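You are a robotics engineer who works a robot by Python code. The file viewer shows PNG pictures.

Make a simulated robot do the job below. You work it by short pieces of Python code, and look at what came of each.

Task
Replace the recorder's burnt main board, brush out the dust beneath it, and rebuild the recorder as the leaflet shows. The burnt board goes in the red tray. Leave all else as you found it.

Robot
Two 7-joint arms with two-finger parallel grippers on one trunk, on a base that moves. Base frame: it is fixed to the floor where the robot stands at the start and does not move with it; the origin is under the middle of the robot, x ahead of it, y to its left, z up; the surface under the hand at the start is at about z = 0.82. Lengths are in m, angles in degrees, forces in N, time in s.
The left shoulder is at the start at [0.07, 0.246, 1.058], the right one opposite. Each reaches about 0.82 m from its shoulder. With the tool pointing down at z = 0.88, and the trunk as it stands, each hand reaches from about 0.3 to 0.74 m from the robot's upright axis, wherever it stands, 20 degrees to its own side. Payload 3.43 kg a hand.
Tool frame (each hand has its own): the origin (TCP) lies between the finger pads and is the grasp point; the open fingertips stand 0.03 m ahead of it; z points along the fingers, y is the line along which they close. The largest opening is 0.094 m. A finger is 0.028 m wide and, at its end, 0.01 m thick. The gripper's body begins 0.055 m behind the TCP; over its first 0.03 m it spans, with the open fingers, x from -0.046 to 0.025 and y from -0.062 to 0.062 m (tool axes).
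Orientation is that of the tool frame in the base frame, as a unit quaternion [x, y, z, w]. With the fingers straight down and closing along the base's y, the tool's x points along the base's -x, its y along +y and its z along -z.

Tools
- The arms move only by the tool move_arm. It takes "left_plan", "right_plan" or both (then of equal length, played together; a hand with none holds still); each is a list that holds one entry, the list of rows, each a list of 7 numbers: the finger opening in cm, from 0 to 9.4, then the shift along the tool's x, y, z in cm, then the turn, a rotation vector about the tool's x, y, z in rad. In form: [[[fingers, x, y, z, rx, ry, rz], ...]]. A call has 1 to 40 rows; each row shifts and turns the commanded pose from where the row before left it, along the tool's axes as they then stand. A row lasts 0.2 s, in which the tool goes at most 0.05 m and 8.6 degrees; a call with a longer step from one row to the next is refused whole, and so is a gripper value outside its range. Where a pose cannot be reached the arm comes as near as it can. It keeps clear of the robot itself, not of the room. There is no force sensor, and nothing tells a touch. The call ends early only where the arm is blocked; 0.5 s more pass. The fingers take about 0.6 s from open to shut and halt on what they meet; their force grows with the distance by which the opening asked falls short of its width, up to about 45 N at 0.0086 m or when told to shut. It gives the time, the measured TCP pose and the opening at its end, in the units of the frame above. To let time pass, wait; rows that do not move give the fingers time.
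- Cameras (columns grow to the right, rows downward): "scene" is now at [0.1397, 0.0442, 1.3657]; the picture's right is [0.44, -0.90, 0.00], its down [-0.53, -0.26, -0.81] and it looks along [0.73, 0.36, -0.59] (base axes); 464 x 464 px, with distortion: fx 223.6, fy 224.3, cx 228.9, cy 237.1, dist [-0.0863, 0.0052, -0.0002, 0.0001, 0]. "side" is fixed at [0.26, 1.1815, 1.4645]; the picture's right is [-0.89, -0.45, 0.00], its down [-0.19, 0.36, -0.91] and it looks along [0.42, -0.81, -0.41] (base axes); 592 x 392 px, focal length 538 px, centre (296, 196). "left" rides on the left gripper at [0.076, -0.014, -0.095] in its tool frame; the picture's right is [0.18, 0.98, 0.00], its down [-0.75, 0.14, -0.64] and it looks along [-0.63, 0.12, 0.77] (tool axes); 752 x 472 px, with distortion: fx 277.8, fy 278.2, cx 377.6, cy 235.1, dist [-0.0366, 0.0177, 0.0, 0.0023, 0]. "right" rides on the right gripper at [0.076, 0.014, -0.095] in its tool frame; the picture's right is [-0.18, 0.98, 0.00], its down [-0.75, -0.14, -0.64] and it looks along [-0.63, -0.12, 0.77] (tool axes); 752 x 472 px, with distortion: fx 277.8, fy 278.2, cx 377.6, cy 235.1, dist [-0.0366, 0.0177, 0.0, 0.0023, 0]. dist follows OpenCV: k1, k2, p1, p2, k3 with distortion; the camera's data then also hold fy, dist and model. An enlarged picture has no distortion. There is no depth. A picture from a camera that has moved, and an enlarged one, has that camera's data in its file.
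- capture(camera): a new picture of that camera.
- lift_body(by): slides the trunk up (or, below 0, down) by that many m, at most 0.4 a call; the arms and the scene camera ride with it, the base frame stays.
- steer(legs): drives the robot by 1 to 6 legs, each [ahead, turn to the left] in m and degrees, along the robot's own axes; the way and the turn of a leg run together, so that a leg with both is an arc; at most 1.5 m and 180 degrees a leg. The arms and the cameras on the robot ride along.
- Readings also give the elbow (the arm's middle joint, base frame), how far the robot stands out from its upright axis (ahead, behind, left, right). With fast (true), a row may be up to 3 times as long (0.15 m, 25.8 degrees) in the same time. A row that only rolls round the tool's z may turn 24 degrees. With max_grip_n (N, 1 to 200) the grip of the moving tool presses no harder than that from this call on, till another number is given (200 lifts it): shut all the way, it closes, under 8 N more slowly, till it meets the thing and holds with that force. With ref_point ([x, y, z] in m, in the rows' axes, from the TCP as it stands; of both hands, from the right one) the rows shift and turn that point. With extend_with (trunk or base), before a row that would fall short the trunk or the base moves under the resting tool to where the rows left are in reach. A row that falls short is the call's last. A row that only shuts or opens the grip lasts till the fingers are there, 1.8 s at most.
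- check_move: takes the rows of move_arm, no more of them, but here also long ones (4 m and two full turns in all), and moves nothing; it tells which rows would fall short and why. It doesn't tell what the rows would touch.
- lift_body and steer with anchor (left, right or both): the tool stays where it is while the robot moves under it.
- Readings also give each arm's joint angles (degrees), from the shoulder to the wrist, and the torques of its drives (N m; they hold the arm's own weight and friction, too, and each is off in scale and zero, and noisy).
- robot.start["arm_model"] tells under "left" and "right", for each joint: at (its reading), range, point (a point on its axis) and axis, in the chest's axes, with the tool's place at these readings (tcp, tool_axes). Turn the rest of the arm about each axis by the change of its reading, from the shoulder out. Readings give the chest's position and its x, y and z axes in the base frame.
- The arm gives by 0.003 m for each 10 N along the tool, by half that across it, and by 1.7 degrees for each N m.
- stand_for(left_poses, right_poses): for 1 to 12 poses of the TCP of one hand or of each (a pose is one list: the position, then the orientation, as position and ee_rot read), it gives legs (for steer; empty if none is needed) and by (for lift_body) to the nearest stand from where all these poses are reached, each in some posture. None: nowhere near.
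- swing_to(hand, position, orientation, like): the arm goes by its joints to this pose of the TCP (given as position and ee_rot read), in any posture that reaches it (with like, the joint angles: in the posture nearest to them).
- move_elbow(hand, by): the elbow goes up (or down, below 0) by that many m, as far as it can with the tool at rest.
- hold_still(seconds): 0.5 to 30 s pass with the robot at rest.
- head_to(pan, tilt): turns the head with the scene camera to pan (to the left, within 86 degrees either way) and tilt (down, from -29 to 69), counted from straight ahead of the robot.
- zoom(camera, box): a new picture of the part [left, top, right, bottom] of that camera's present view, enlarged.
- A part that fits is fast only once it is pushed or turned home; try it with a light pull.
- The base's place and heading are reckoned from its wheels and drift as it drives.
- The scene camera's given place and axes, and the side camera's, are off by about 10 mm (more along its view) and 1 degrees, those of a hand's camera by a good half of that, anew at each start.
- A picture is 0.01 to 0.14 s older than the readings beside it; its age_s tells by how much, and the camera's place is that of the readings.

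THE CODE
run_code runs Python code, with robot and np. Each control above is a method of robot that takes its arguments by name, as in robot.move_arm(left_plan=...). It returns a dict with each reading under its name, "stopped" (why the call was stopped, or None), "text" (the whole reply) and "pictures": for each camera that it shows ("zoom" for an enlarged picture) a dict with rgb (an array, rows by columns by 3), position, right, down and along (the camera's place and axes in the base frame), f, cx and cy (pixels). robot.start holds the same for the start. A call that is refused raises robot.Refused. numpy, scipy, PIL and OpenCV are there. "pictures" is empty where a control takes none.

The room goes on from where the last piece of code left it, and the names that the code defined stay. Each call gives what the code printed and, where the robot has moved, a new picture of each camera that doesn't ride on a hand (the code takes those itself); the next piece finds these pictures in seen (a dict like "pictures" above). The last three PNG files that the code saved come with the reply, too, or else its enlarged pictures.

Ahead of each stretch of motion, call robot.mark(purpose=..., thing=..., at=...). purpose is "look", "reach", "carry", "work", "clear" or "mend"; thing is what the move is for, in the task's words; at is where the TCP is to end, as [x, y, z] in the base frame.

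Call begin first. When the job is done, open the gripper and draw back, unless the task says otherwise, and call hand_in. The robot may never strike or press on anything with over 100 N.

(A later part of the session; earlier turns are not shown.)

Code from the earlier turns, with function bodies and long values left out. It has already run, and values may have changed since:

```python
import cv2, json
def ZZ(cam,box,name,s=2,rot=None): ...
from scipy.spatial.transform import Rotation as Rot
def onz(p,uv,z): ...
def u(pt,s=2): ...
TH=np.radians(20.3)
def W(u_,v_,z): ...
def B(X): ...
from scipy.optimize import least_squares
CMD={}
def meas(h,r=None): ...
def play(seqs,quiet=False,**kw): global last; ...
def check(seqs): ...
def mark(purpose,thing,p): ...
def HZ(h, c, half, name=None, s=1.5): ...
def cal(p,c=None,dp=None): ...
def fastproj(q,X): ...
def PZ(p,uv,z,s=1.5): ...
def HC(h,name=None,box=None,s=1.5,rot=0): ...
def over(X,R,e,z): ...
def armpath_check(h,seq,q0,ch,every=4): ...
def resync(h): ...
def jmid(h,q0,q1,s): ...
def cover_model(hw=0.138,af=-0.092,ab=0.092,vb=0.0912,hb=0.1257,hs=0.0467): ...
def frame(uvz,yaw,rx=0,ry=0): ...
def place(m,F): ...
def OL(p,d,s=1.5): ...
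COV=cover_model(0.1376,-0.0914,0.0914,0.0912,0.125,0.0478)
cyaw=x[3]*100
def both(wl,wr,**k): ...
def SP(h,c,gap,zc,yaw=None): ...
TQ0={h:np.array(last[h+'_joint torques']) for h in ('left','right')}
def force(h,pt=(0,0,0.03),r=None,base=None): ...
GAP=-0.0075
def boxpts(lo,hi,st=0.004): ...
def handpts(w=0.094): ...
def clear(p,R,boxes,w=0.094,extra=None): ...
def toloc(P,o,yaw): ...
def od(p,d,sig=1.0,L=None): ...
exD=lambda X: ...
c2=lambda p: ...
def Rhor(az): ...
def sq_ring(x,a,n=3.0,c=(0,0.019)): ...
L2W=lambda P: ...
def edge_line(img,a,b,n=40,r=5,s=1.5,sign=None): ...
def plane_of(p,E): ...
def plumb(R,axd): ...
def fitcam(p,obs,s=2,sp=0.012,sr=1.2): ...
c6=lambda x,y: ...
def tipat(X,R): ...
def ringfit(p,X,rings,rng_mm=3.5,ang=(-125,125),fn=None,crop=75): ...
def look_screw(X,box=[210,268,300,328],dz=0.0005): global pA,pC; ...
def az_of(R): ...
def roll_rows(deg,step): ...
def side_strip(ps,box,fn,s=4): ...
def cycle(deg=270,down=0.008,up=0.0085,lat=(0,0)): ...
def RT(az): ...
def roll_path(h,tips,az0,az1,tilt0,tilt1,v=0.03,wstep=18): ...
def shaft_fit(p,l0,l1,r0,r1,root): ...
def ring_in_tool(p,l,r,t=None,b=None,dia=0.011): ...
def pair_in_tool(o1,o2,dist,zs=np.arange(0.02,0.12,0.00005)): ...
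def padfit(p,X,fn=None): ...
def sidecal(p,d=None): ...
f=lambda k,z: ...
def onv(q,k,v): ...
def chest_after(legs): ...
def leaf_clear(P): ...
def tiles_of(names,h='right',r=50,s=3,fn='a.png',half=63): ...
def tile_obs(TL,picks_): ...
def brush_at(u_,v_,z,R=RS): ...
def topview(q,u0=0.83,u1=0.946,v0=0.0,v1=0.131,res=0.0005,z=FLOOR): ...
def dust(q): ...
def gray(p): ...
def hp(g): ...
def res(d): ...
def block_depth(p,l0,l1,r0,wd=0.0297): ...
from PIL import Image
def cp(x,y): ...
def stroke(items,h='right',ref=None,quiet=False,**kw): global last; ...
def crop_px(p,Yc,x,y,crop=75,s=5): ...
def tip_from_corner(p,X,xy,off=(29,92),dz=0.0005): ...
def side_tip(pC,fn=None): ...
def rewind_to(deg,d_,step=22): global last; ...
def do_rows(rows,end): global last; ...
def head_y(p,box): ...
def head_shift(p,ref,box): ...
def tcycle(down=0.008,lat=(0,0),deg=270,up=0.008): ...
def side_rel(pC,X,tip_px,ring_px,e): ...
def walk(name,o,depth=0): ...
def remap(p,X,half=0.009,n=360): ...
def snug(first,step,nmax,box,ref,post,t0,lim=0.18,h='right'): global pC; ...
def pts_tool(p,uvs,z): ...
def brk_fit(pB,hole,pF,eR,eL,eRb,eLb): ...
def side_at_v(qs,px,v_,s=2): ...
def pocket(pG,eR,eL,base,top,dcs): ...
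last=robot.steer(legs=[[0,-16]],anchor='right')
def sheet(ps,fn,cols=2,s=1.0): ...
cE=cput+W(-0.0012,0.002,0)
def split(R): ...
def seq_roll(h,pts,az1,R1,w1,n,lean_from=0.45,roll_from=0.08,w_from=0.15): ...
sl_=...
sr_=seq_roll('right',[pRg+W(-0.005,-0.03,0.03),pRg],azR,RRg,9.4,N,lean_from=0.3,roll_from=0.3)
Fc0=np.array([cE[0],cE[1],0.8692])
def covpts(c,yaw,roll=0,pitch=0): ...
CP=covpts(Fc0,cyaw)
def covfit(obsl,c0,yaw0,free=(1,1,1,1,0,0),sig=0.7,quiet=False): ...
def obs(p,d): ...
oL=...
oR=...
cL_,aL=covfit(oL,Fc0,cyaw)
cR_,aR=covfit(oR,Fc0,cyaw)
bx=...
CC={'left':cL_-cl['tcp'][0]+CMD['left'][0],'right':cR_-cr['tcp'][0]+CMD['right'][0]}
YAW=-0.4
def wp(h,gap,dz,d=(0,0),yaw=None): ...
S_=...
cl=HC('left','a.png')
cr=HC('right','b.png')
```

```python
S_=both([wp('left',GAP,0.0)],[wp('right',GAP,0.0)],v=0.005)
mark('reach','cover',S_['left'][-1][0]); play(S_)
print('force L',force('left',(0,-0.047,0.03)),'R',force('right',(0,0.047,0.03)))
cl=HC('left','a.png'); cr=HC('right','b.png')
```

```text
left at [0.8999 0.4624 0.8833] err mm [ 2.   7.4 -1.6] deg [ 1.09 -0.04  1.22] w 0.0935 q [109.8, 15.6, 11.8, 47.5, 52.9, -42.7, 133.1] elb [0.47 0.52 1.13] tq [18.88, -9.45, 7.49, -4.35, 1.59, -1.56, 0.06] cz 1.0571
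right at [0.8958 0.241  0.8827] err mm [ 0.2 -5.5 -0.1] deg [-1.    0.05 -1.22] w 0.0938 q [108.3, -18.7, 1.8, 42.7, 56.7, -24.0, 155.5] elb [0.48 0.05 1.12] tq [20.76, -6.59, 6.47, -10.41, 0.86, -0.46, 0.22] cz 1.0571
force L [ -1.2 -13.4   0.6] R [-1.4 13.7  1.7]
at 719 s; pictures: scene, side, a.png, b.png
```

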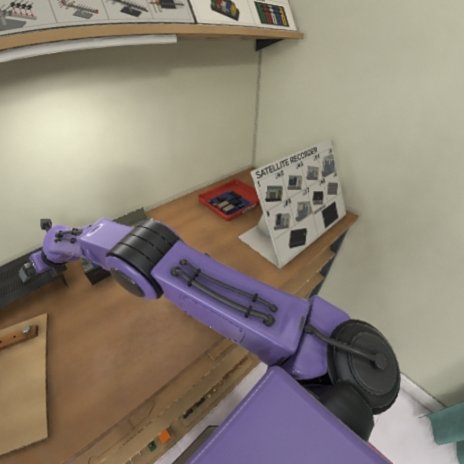

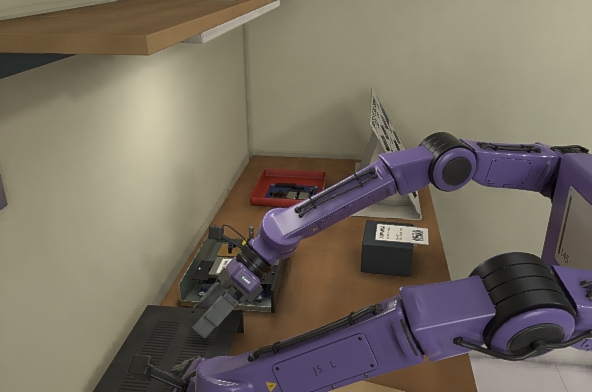

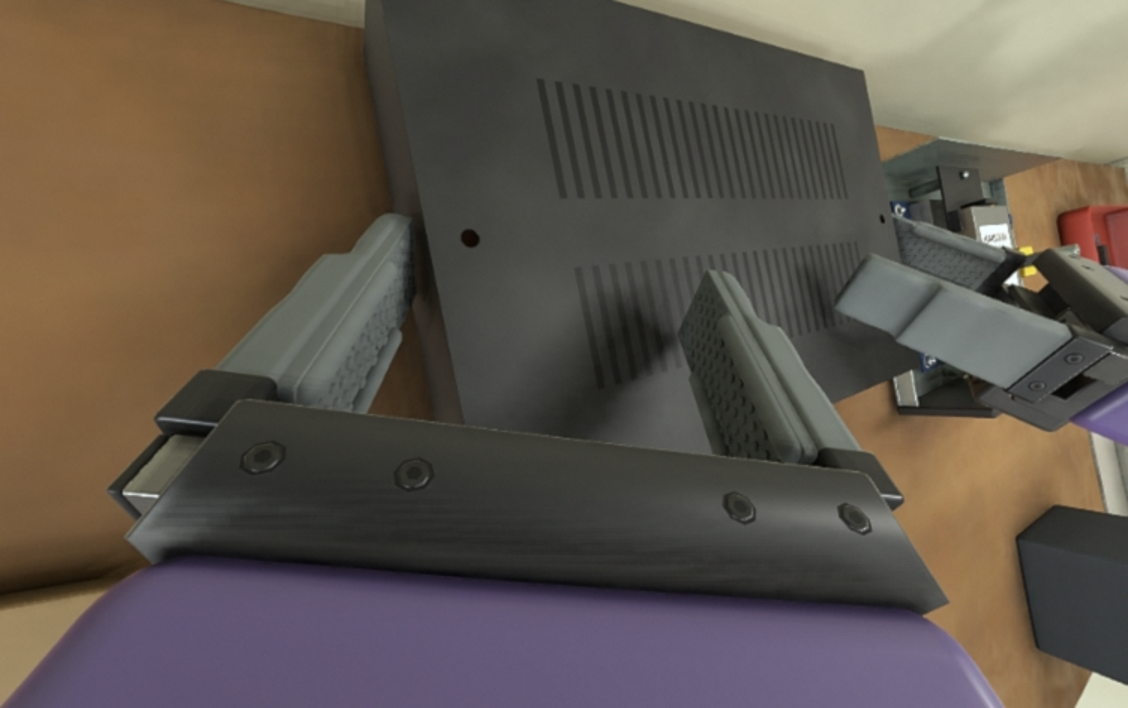

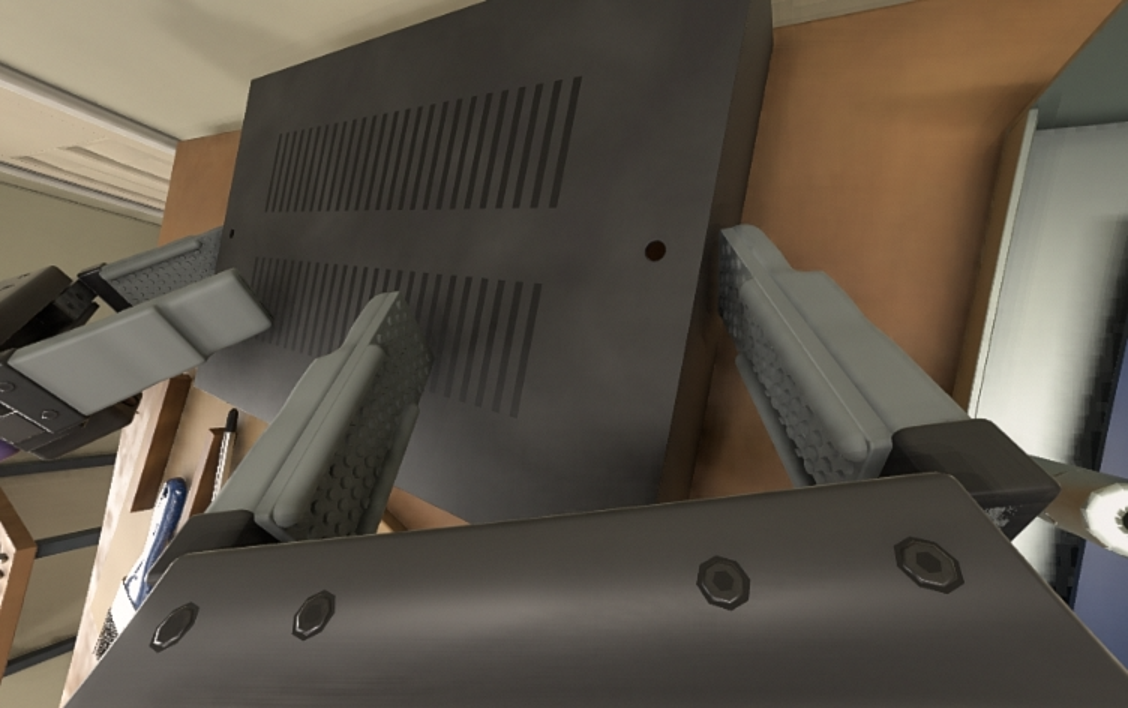

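```python
S_=both([wp('left',GAP,0.075,(-0.006,0))],[wp('right',GAP,0.075,(-0.006,0))],v=0.014)
print(len(S_['left']),check(S_))
mark('carry','cover',S_['left'][-1][0]); play(S_)
print('force L',force('left',(0,-0.047,0.03)),'R',force('right',(0,0.047,0.03)))
cl=HC('left','a.png'); cr=HC('right','b.png')
```

```text
7 every row is in reach
left at [0.8947 0.462  0.957 ] err mm [ 2.8  7.  -2.9] deg [1.09 0.22 1.13] w 0.0937 q [119.4, 15.0, 8.8, 51.3, 50.8, -46.7, 141.1] elb [0.46 0.52 1.17] tq [20.31, -8.62, 8.38, -5.09, 1.98, -1.08, 0.0] cz 1.0584
right at [0.892  0.2409 0.9562] err mm [ 2.3 -5.6 -1.6] deg [-1.01  0.31 -1.18] w 0.0938 q [118.6, -19.8, 0.9, 47.4, 56.3, -29.8, 163.2] elb [0.46 0.05 1.16] tq [21.68, -3.64, 5.85, -11.08, 1.22, 0.05, 0.11] cz 1.0584
force L [ -0.2 -13.4   1.9] R [-1.4 12.   3. ]
at 721 s; pictures: scene, side, a.png, b.png
```

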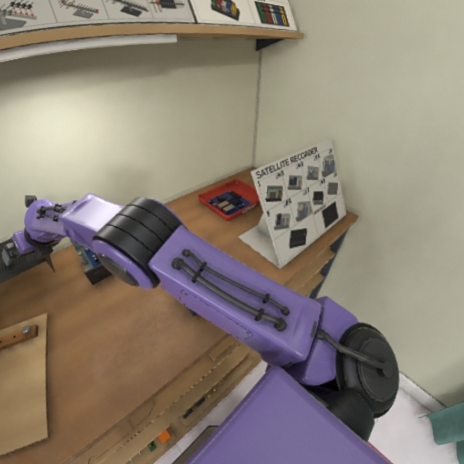

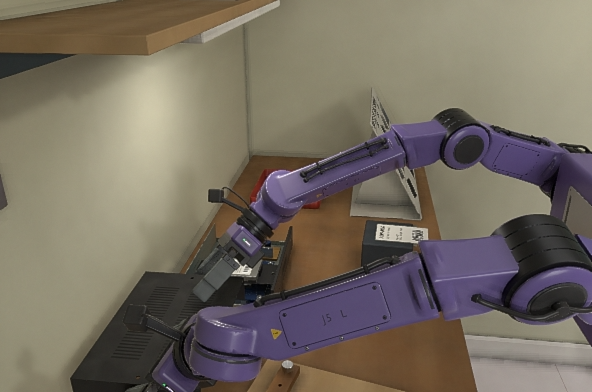

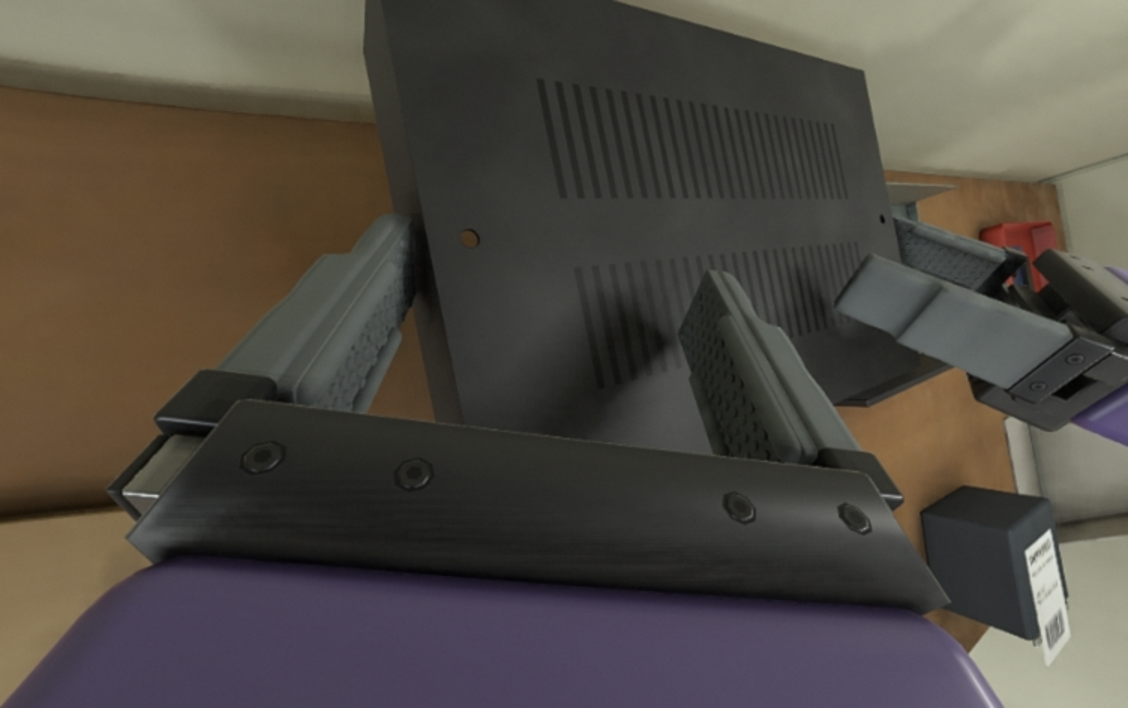

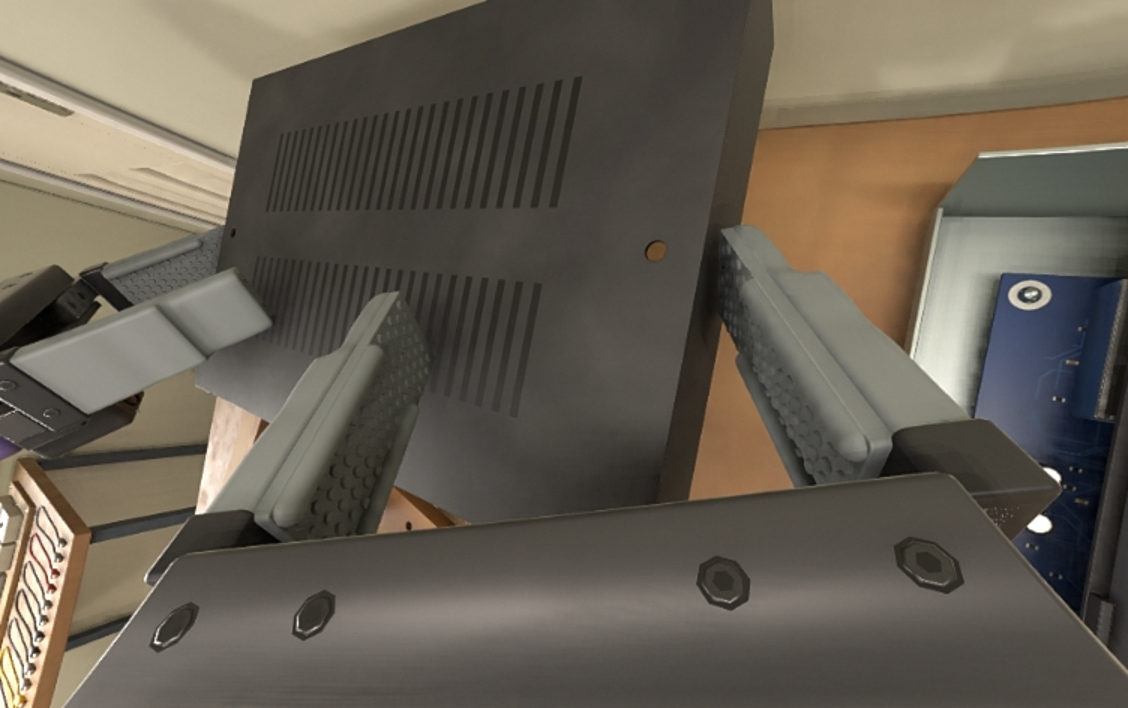

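```python
DT=np.array([0.8905-0.9318-0.002,0.0142-0.3505])
S_=both([wp('left',GAP,0.076,DT+np.array([0,0.03])),wp('left',GAP,0.070,DT)],[wp('right',GAP,0.076,DT+np.array([0,0.03])),wp('right',GAP,0.070,DT)],v=0.016,blend=0.02)
print(len(S_['left']),check(S_))
mark('carry','cover',S_['left'][-1][0]); play(S_)
print('force L',force('left',(0,-0.047,0.03)),'R',force('right',(0,0.047,0.03)))
cl=HC('left','a.png'); cr=HC('right','b.png'); pD=ZZ('side',[150,200,330,325],'c.png',s=2)
```

```text
23 every row is in reach
left at [0.8573 0.1245 0.9517] err mm [ 2.8  5.7 -3.2] deg [1.09 0.28 0.86] w 0.0937 q [121.5, -21.1, 12.1, 52.0, 42.8, -23.8, 167.1] elb [0.44 0.34 1.17] tq [18.41, -1.99, 6.05, -9.54, 1.26, 0.36, 0.01] cz 1.0587
right at [ 0.8519 -0.0958  0.951 ] err mm [-0.5 -6.  -1.8] deg [-0.96  0.33 -1.28] w 0.0938 q [132.5, 22.8, 2.2, 72.7, 56.1, -39.8, 126.6] elb [ 0.43 -0.15  1.22] tq [17.7, -8.66, 11.95, -5.57, 1.01, -1.73, 0.05] cz 1.0587
force L [ 1.9 -7.7  1.1] R [12.1 21.8 -5.7]
at 726 s; pictures: scene, side, a.png, b.png, c.png
```

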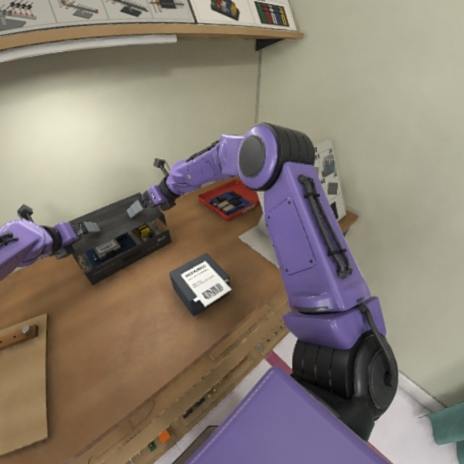

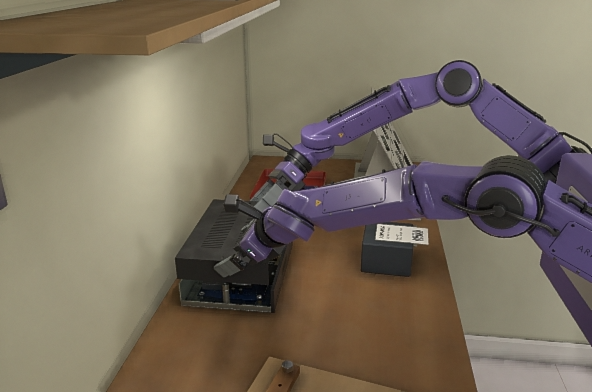

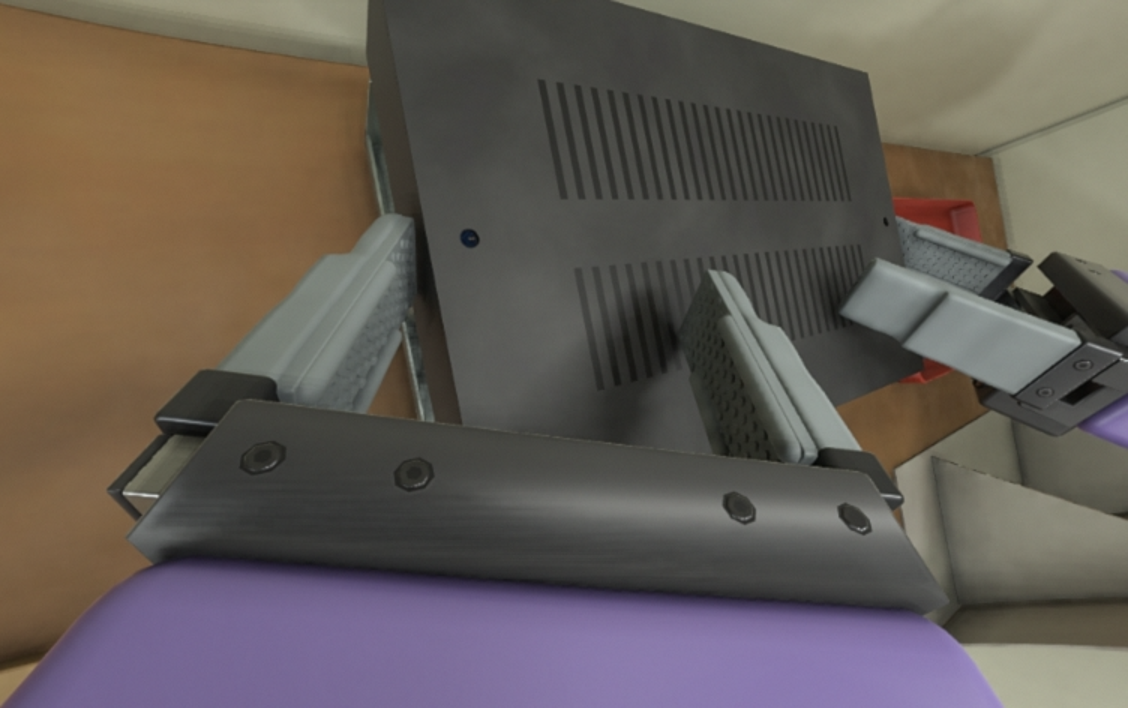

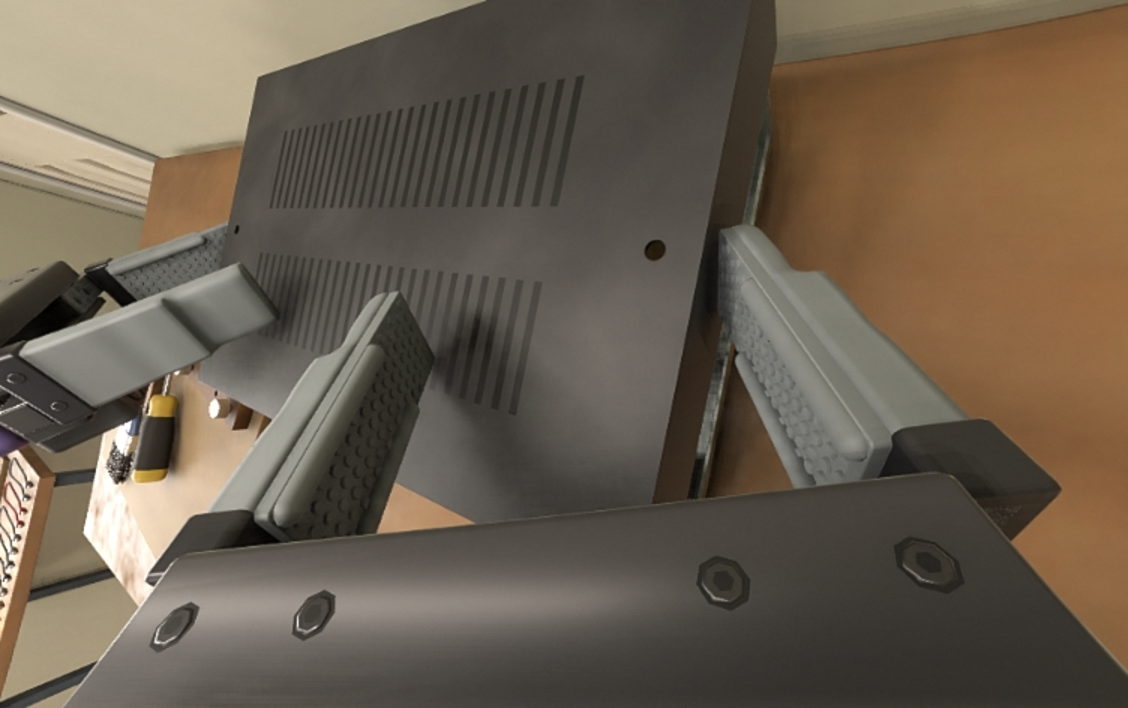

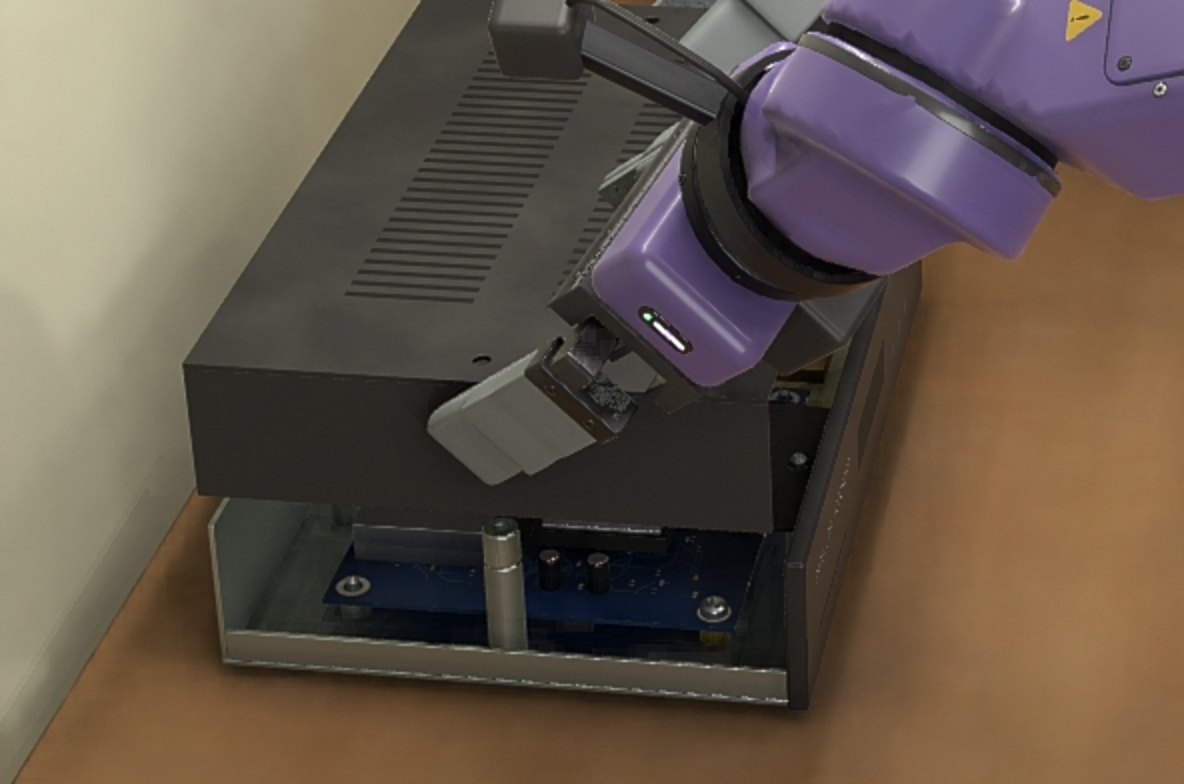

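```python
def bright(p,fn,g=0.65,s=1.5):
    a=255*(p['rgb']/255.)**g; im=Image.fromarray(a.astype(np.uint8)); im.resize((int(im.width*s),int(im.height*s)),Image.BICUBIC).save(fn)
zl1=HZ('left',(400,110),170); zl2=HZ('left',(430,340),170); zr1=HZ('right',(740,110),170); zr2=HZ('right',(710,400),170)
bright(zl1,'a.png'); bright(zl2,'b.png'); bright(zr1,'c.png')
```

```text
at 726 s; pictures: a.png, b.png, c.png
```

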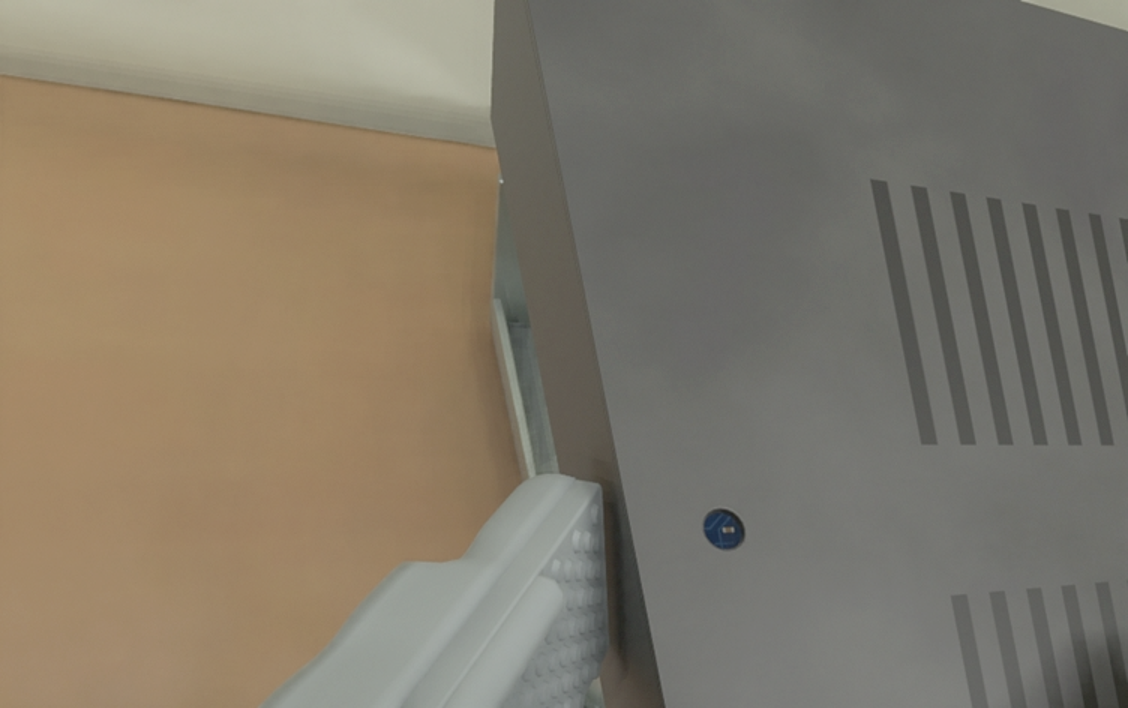

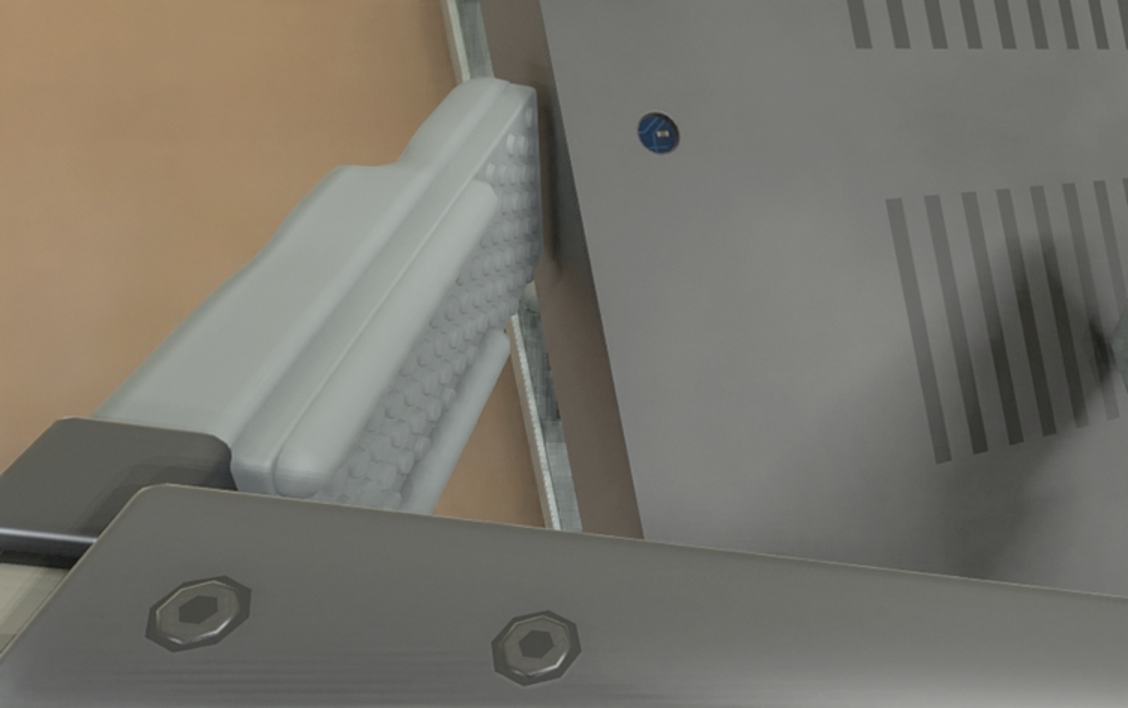

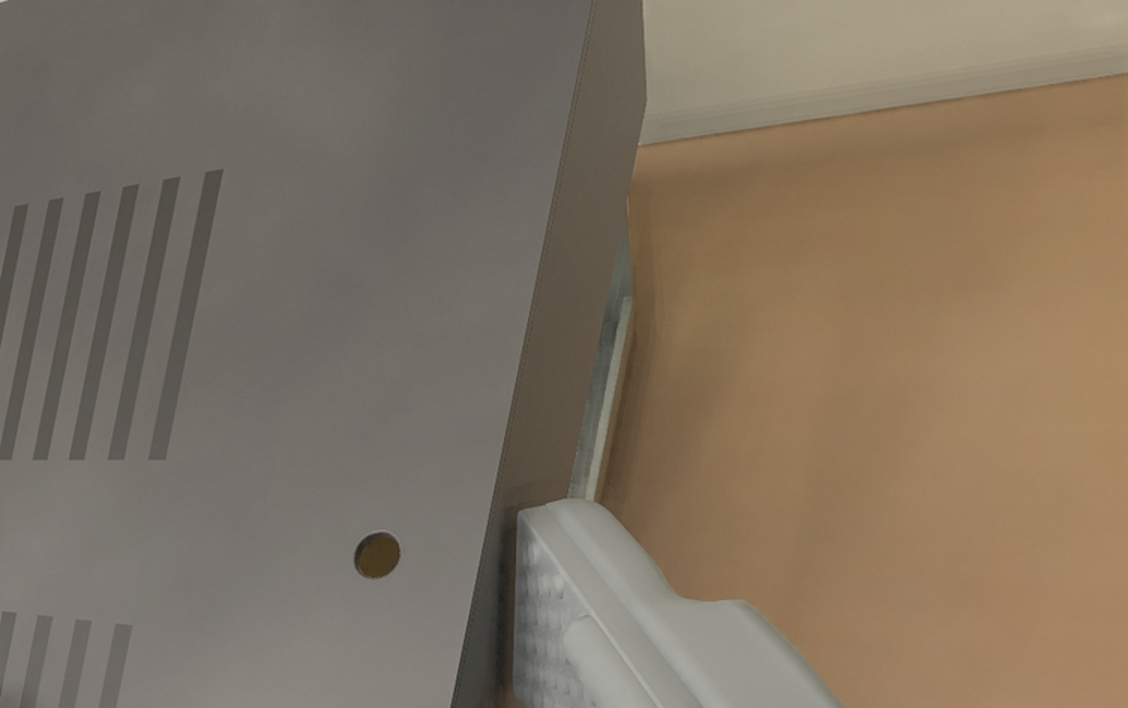

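```python
bright(zr2,'a.png'); zs_=ZZ('side',[170,255,290,320]); bright(zs_,'b.png',s=2)
```

```text
Traceback (most recent call last):
  File "code301", line 1, in <module>
    bright(zr2,'a.png'); zs_=ZZ('side',[170,255,290,320]); bright(zs_,'b.png',s=2)
                             ~~^^^^^^^^^^^^^^^^^^^^^^^^^^
TypeError: ZZ() missing 1 required positional argument: 'name'
at 726 s; pictures: a.png
```

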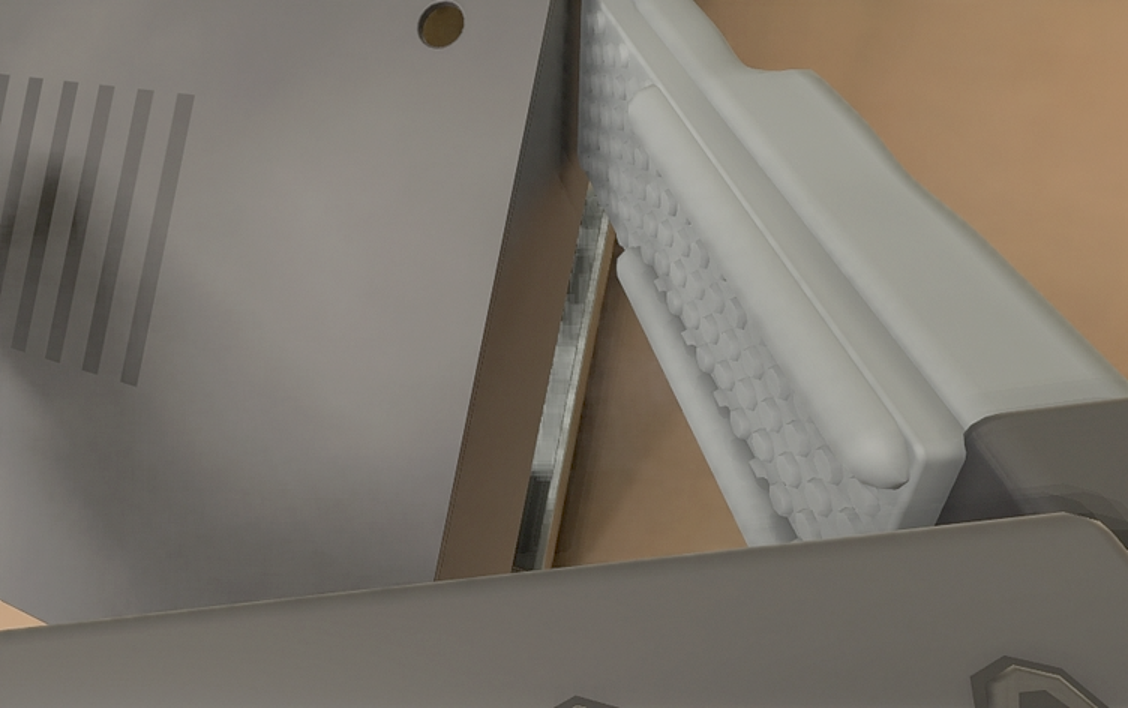

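```python
zs_=ZZ('side',[170,255,290,320],'b.png',s=2); bright(zs_,'b.png',s=2)
qs=sidecal(pD)
print('side: lip top back',side_at_v(qs,(227,632),0.1635),'front',side_at_v(qs,(786,672),0.162),'wall top',side_at_v(qs,(211,523),0.1635),'panel back top',side_at_v(qs,(788,566),0.165))
print('side: skirt bottom back',side_at_v(qs,(198,493),0.1655),'front',side_at_v(qs,(772,531),0.1645),'top back',side_at_v(qs,(183,364),0.1655),'top front',side_at_v(qs,(768,403),0.1645),'hole',side_at_v(qs,(481,359),0.1525),'post',side_at_v(qs,(502,526),0.1524))
oL=obs(cl,{'cBR':(867,72),'hR':(885,222),'vBR_b':(839,127),'vBR_f':(851,200)})+obs(zl1,{'hL':(724,529),'vBL_b':(870,179),'vBL_f':(921,444),'vFL_b':(951,595),'cBLb':(491,117)})+obs(zl2,{'hL':(659,133),'vFL_b':(886,199),'vFL_f':(936,463)})
oR=obs(cr,{'cBL':(258,77),'hL':(237,230),'vBL_b':(286,131),'vBL_f':(271,208)})+obs(zr1,{'hR':(377,554),'vBR_b':(223,169),'vBR_f':(165,459),'vFR_b':(132,625),'cBRb':(647,103)})+obs(zr2,{'hR':(441,24),'vFR_b':(194,94),'vFR_f':(137,387)})
c0=W(0.889,0.014,0.937)
fitL=covfit(oL,c0,-0.4,free=(1,)*6); fitR=covfit(oR,c0,-0.4,free=(1,)*6)
def in_cover(fit,X):
    c,a=fit; Rm=Rot.from_euler('z',np.degrees(TH)+a[0],degrees=True).as_matrix(); return (Rm.T@(X-c))
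def onz1(p,px,z): return onz(cal(p),np.array([u(px,1.5)]),z).ravel()
for nm,fit,L in (('L',fitL,[(zl1,(497.5,300)),(zl1,(531.5,474)),(zl2,(517,318)),(zl2,(556,527))]),('R',fitR,[(zr1,(628,298)),(zr1,(591,498)),(zr2,(604,225)),(zr2,(541,568))])):
    print(nm,[(in_cover(fit,onz1(p_,px,0.838))[:2]*1000).round(1).tolist() for p_,px in L])
print('wall corners',(in_cover(fitL,onz1(zl1,(501,181),0.877))*1000).round(1),(in_cover(fitR,onz1(zr1,(628,197),0.877))*1000).round(1))
for fit in (fitL,fitR):
    CP=covpts(fit[0],*fit[1]); print({k:(in_cover(fit,CP[k])*1000).round(1).tolist() for k in ('cBLb','cFLb','cBRb','cFRb')})
```

```text
side: lip top back [0.9789 0.1635 0.8358] front [0.798 0.162 0.836] wall top [0.9804 0.1635 0.8767] panel back top [0.796  0.165  0.8776]
side: skirt bottom back [0.9828 0.1655 0.8889] front [0.8008 0.1645 0.8896] top back [0.9832 0.1655 0.9354] top front [0.801  0.1645 0.9351] hole [0.8927 0.1525 0.9364] post [0.8894 0.1524 0.8761]
centre [0.8909 0.0138 0.9376] yaw,roll,pitch [-0.95 -0.31  0.31] sd [0.16 0.09 0.21 0.06 0.07 0.11] res 1.7
centre [0.8895 0.0139 0.9371] yaw,roll,pitch [-1.01 -0.55  0.44] sd [0.1  0.12 0.18 0.06 0.06 0.1 ] res 0.8
L [[86.1, 135.4], [45.6, 135.4], [-10.6, 134.4], [-59.7, 134.8]]
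R [[88.1, -133.8], [44.1, -134.4], [-12.4, -134.3], [-87.5, -135.4]]
wall corners [ 87.5 135.9 -60.6] [  84.1 -136.   -60.1]
{'cBLb': [91.1, 137.3, -49.1], 'cFLb': [-91.7, 137.3, -48.1], 'cBRb': [91.1, -137.9, -47.5], 'cFRb': [-91.7, -137.9, -46.5]}
{'cBLb': [91.0, 137.1, -49.8], 'cFLb': [-91.8, 137.1, -48.4], 'cBRb': [91.0, -138.1, -47.2], 'cFRb': [-91.8, -138.1, -45.8]}
at 726 s; pictures: b.png
```

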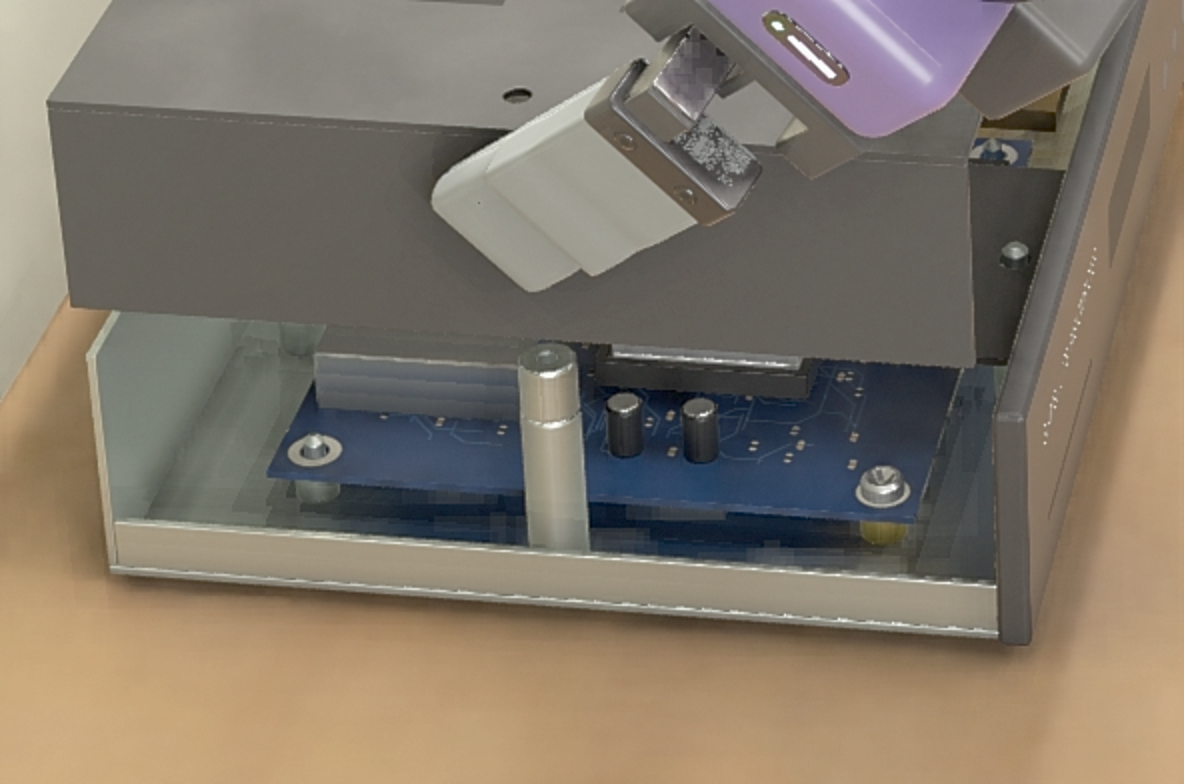

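```python
def nudge(dl,dr,v=0.004,n=None,via=None):
    pl_,Rl_=CMD['left']; pr_,Rr_=CMD['right']
    wl=[(pl_+W(*dl),Rl_,9.4)]; wr=[(pr_+W(*dr),Rr_,9.4)]
    if via: wl=[(pl_+W(*via[0]),Rl_,9.4)]+wl; wr=[(pr_+W(*via[1]),Rr_,9.4)]+wr
    S=both(wl,wr,v=v,blend=0.002); play(S)
mark('carry','cover',CMD['left'][0]-np.array([0,0,0.058]))
nudge((-0.0012,0.0002,-0.0072),(0.0012,0.0002,-0.0092))
def cover_look():
    global cl,cr,zl1,zl2,zr1,zr2,zs_
    cl=HC('left'); cr=HC('right')
    zl1=HZ('left',(400,110),170); zl2=HZ('left',(430,340),170); zr1=HZ('right',(740,110),170); zr2=HZ('right',(710,400),170)
    zs_=ZZ('side',[170,255,290,320],'c.png',s=2); bright(zs_,'c.png',s=2)
    def br(p): return cv2.resize((255*(p['rgb']/255.)**0.65).astype(np.uint8),None,fx=1.5,fy=1.5,interpolation=cv2.INTER_CUBIC)
    A=br(zl1).copy(); A2=br(zl2); Bq=br(zr1); B2=br(zr2)
    Image.fromarray(np.hstack([A[:,400:1000],A2[:,400:1000]])).save('a.png'); Image.fromarray(np.hstack([Bq[:,100:700],B2[:,100:700]])).save('b.png')
cover_look()
```

```text
left at [0.8572 0.1244 0.9442] err mm [ 3.8  5.5 -3.5] deg [1.09 0.28 0.86] w 0.0937 q [121.0, -20.9, 12.7, 52.6, 42.7, -22.5, 165.8] elb [0.45 0.34 1.17] tq [18.15, -1.78, 6.48, -9.39, 1.37, 0.31, -0.01] cz 1.0591
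right at [ 0.854  -0.0973  0.9415] err mm [ 0.4 -7.7 -2.1] deg [-0.85  0.17 -1.25] w 0.0938 q [131.4, 23.3, 2.8, 72.6, 56.3, -39.0, 125.3] elb [ 0.43 -0.16  1.21] tq [18.5, -8.47, 12.24, -4.6, 1.02, -1.75, 0.03] cz 1.0591
at 727 s; pictures: scene, side, c.png, a.png, b.png
```

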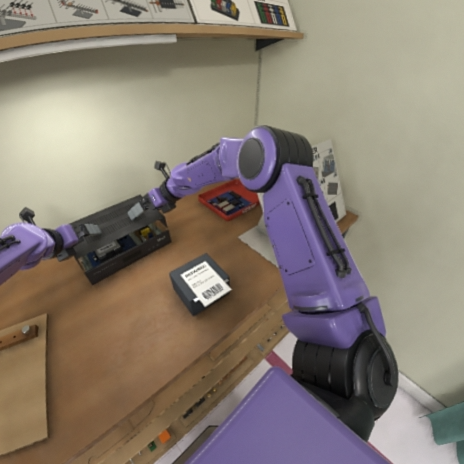

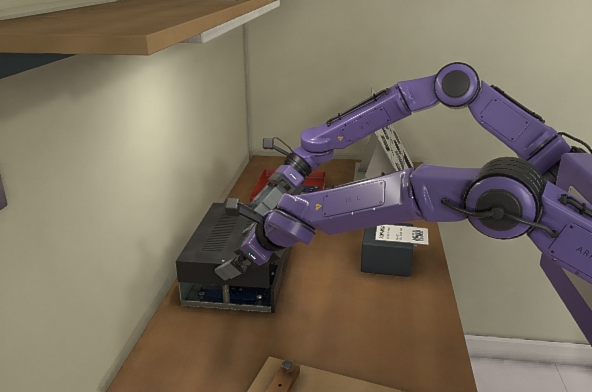

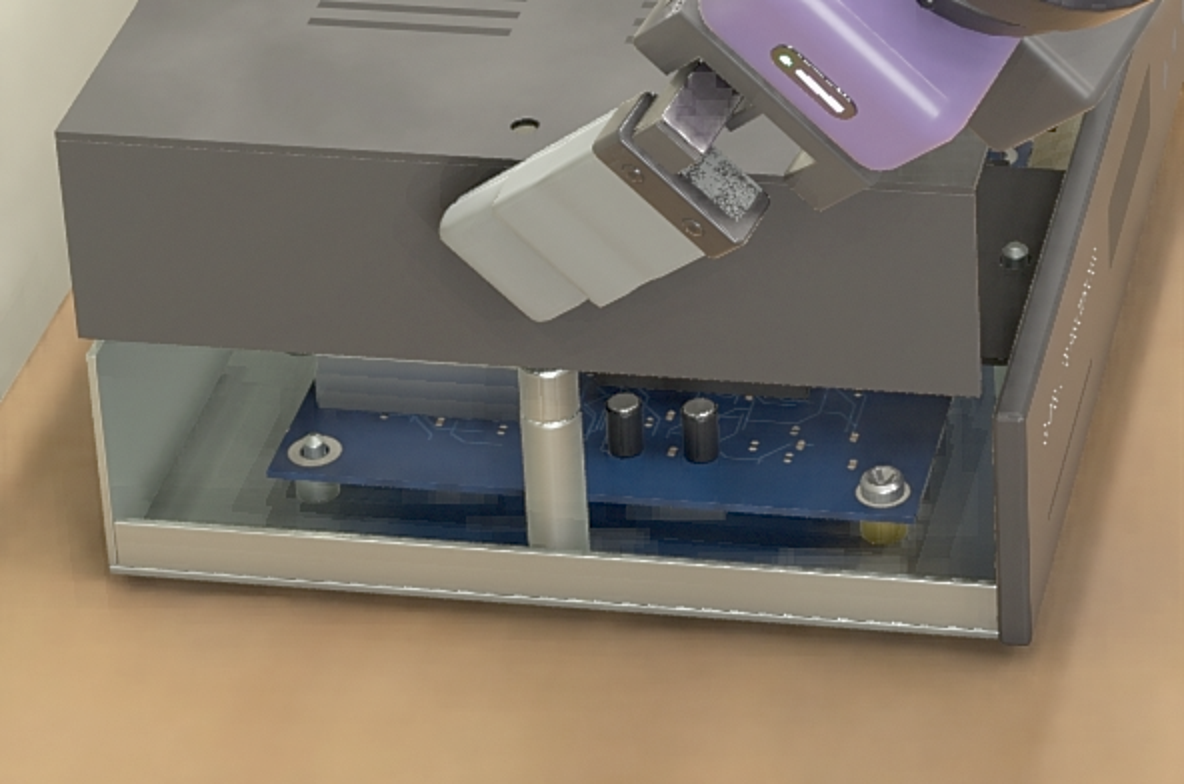

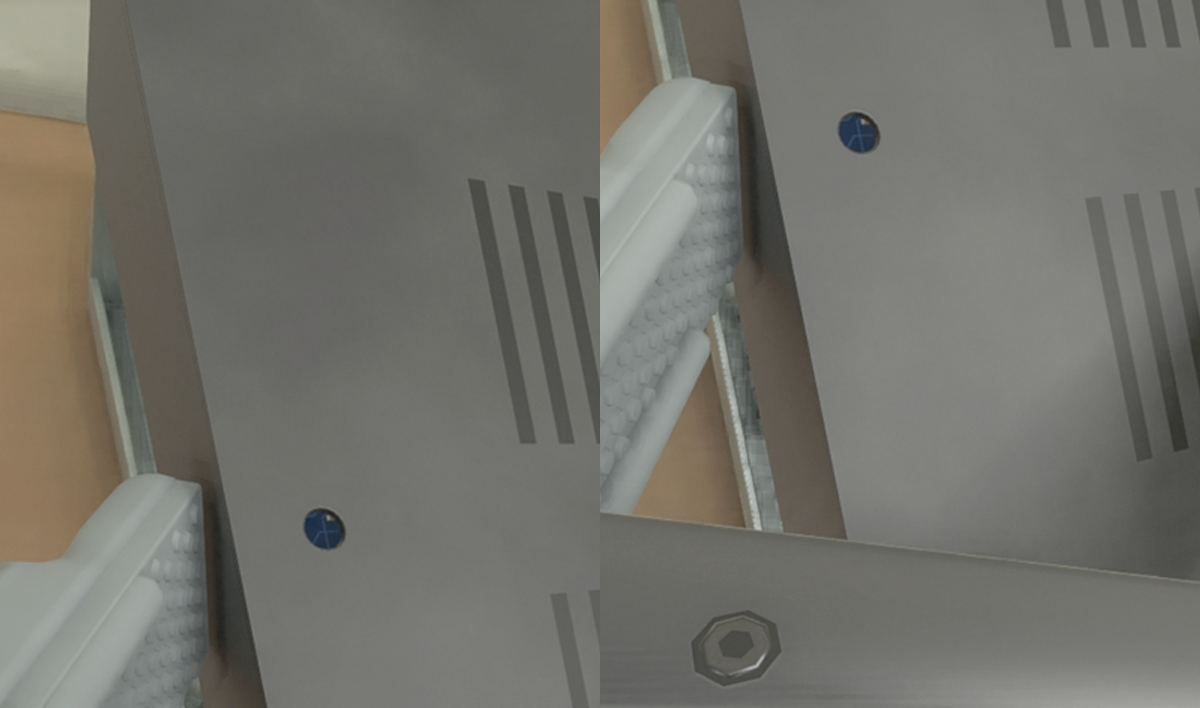

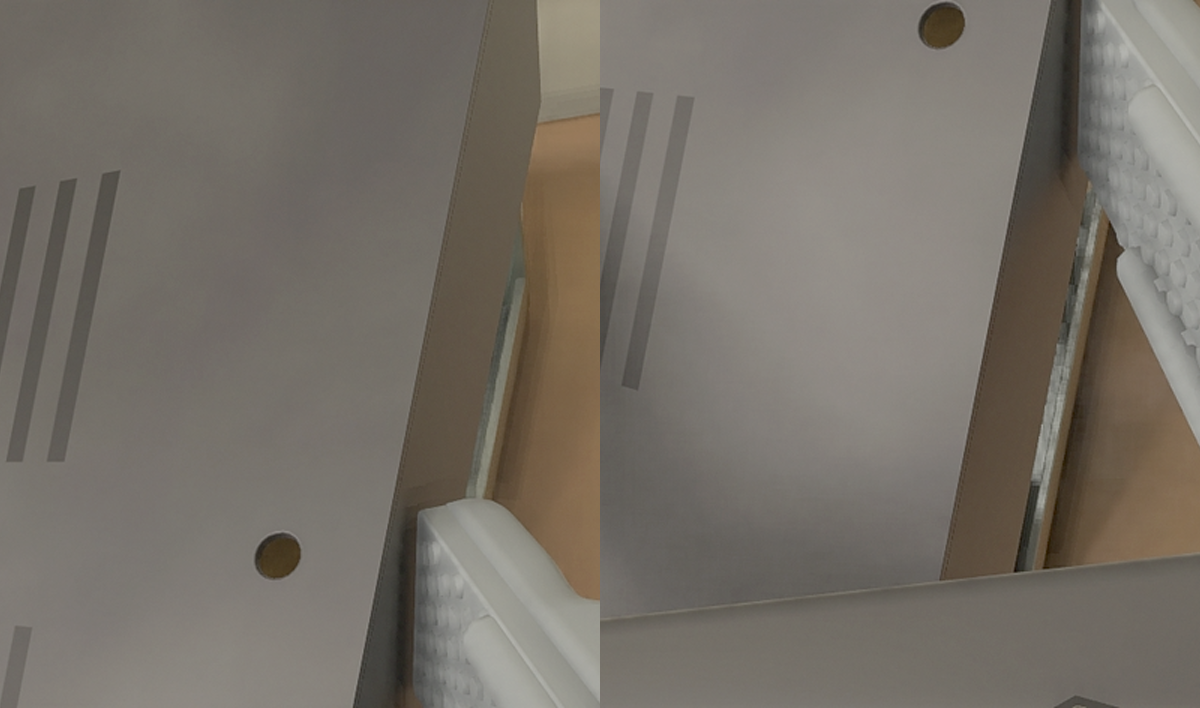

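```python
def track(ob,newp,r=14,srch=14):
    out=[]
    for (p,n,uv),pn_ in zip(ob,newp):
        g0=cv2.GaussianBlur(p['rgb'].astype(np.float32).mean(2),(0,0),0.8); g1=cv2.GaussianBlur(pn_['rgb'].astype(np.float32).mean(2),(0,0),0.8)
        rr=r if p['f']>400 else 5; ss=srch if p['f']>400 else 6
        if n in('hL','hR') and p['f']>400: g0=np.clip(g0,np.median(g0[int(uv[1])-25:int(uv[1])+25,int(uv[0])-25:int(uv[0])+25])-12,255); g1=np.clip(g1,np.median(g1[int(uv[1])-25:int(uv[1])+25,int(uv[0])-25:int(uv[0])+25])-12,255); rr=20
        T=cv2.getRectSubPix(g0,(2*rr+1,2*rr+1),tuple(map(float,uv))); S=cv2.getRectSubPix(g1,(2*(rr+ss)+1,2*(rr+ss)+1),tuple(map(float,uv)))
        m=cv2.matchTemplate(S,T,cv2.TM_CCOEFF_NORMED); m2=cv2.resize(m,None,fx=8,fy=8,interpolation=cv2.INTER_CUBIC); _,sc,_,l=cv2.minMaxLoc(m2)
        d=(np.array(l)+0.5)/8-0.5-ss
        if sc>0.75: out.append((pn_,n,uv+d))
    return out
oL0=[o for o in oL if o[1] not in('cBLb',)]; oR0=[o for o in oR if o[1] not in('cBRb',)]
kL=['w','w','w','w','1','1','1','1','2','2','2']
def cover_measure(lipL,lipR,skL=(),skR=(),zl=0.836):
    global fitL,fitR
    nL=track(oL0,[{'w':cl,'1':zl1,'2':zl2}[k] for k in kL]); nR=track(oR0,[{'w':cr,'1':zr1,'2':zr2}[k] for k in kL])
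    print(len(nL),len(nR)); c0=fitL[0]
    fitL=covfit(nL,c0,-0.5,free=(1,)*6); fitR=covfit(nR,c0,-0.5,free=(1,)*6)
    for nm,fit,L,K_,sg in (('L',fitL,lipL,skL,1),('R',fitR,lipR,skR,-1)):
        Pq=np.array([in_cover(fit,onz1(p_,px,zl))[:2]*1000 for p_,px in L]); a=np.polyfit(Pq[:,0],Pq[:,1],1) if len(Pq)>1 else [0,0]
        CP=covpts(fit[0],*fit[1]); zb=(CP['cBLb'][2]+CP['cFLb'][2])/2 if sg>0 else (CP['cBRb'][2]+CP['cFRb'][2])/2
        print(nm,'lip',Pq.round(1).tolist(),'mid',round(a[1],2),'yaw',round(np.degrees(a[0]),2),'| skirt z',round(zb,4),[(in_cover(fit,onz1(p_,px,zb))[:2]*1000).round(1).tolist() for p_,px in K_])
cover_measure([(zl1,(493,280)),(zl1,(531,474)),(zl2,(516,318)),(zl2,(556,528))],[(zr1,(620,279)),(zr1,(579,498)),(zr2,(600,210)),(zr2,(536,569))],[(zl1,(487,119)),(zl1,(557,473)),(zl2,(583,531))],[(zr1,(641,104)),(zr1,(567,497)),(zr2,(589,185)),(zr2,(515,572))])
qs=sidecal(zs_); print('side: skirt back',side_at_v(qs,(79,337),0.1655),'front',side_at_v(qs,(980,395),0.1645),'hole',side_at_v(qs,(524,124),0.1525),'panel',side_at_v(qs,(997,418),0.165))
```

```text
numpy/_core/fromnumeric.py:3860: RuntimeWarning: Mean of empty slice.
  return _methods._mean(a, axis=axis, dtype=dtype,
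numpy/_core/_methods.py:144: RuntimeWarning: invalid value encountered in divide
  ret = ret.dtype.type(ret / rcount)
11 10
centre [0.8914 0.0126 0.9291] yaw,roll,pitch [-0.77  0.03  0.17] sd [0.16 0.11 0.22 0.07 0.09 0.18] res 1.7
centre [0.8888 0.0133 0.9293] yaw,roll,pitch [-0.74 -0.25  0.23] sd [0.11 0.15 0.19 0.07 0.08 0.16] res 0.6
L lip [[87.8, 135.9], [43.7, 136.1], [-11.1, 135.6], [-59.2, 136.0]] mid 135.89 yaw -0.0 | skirt z 0.8813 [[90.6, 137.7], [26.5, 137.9], [-56.5, 137.8]]
R lip [[88.6, -133.1], [41.7, -133.3], [-10.0, -133.7], [-86.2, -134.6]] mid -133.74 yaw 0.51 | skirt z 0.8821 [[90.3, -138.0], [25.0, -138.2], [-11.1, -138.0], [-75.2, -138.0]]
side: skirt back [0.9818 0.1655 0.8812] front [0.7997 0.1645 0.8825] hole [0.8914 0.1525 0.9295] panel [0.7964 0.165  0.8777]
at 727 s; pictures: none, as the robot has not moved
```

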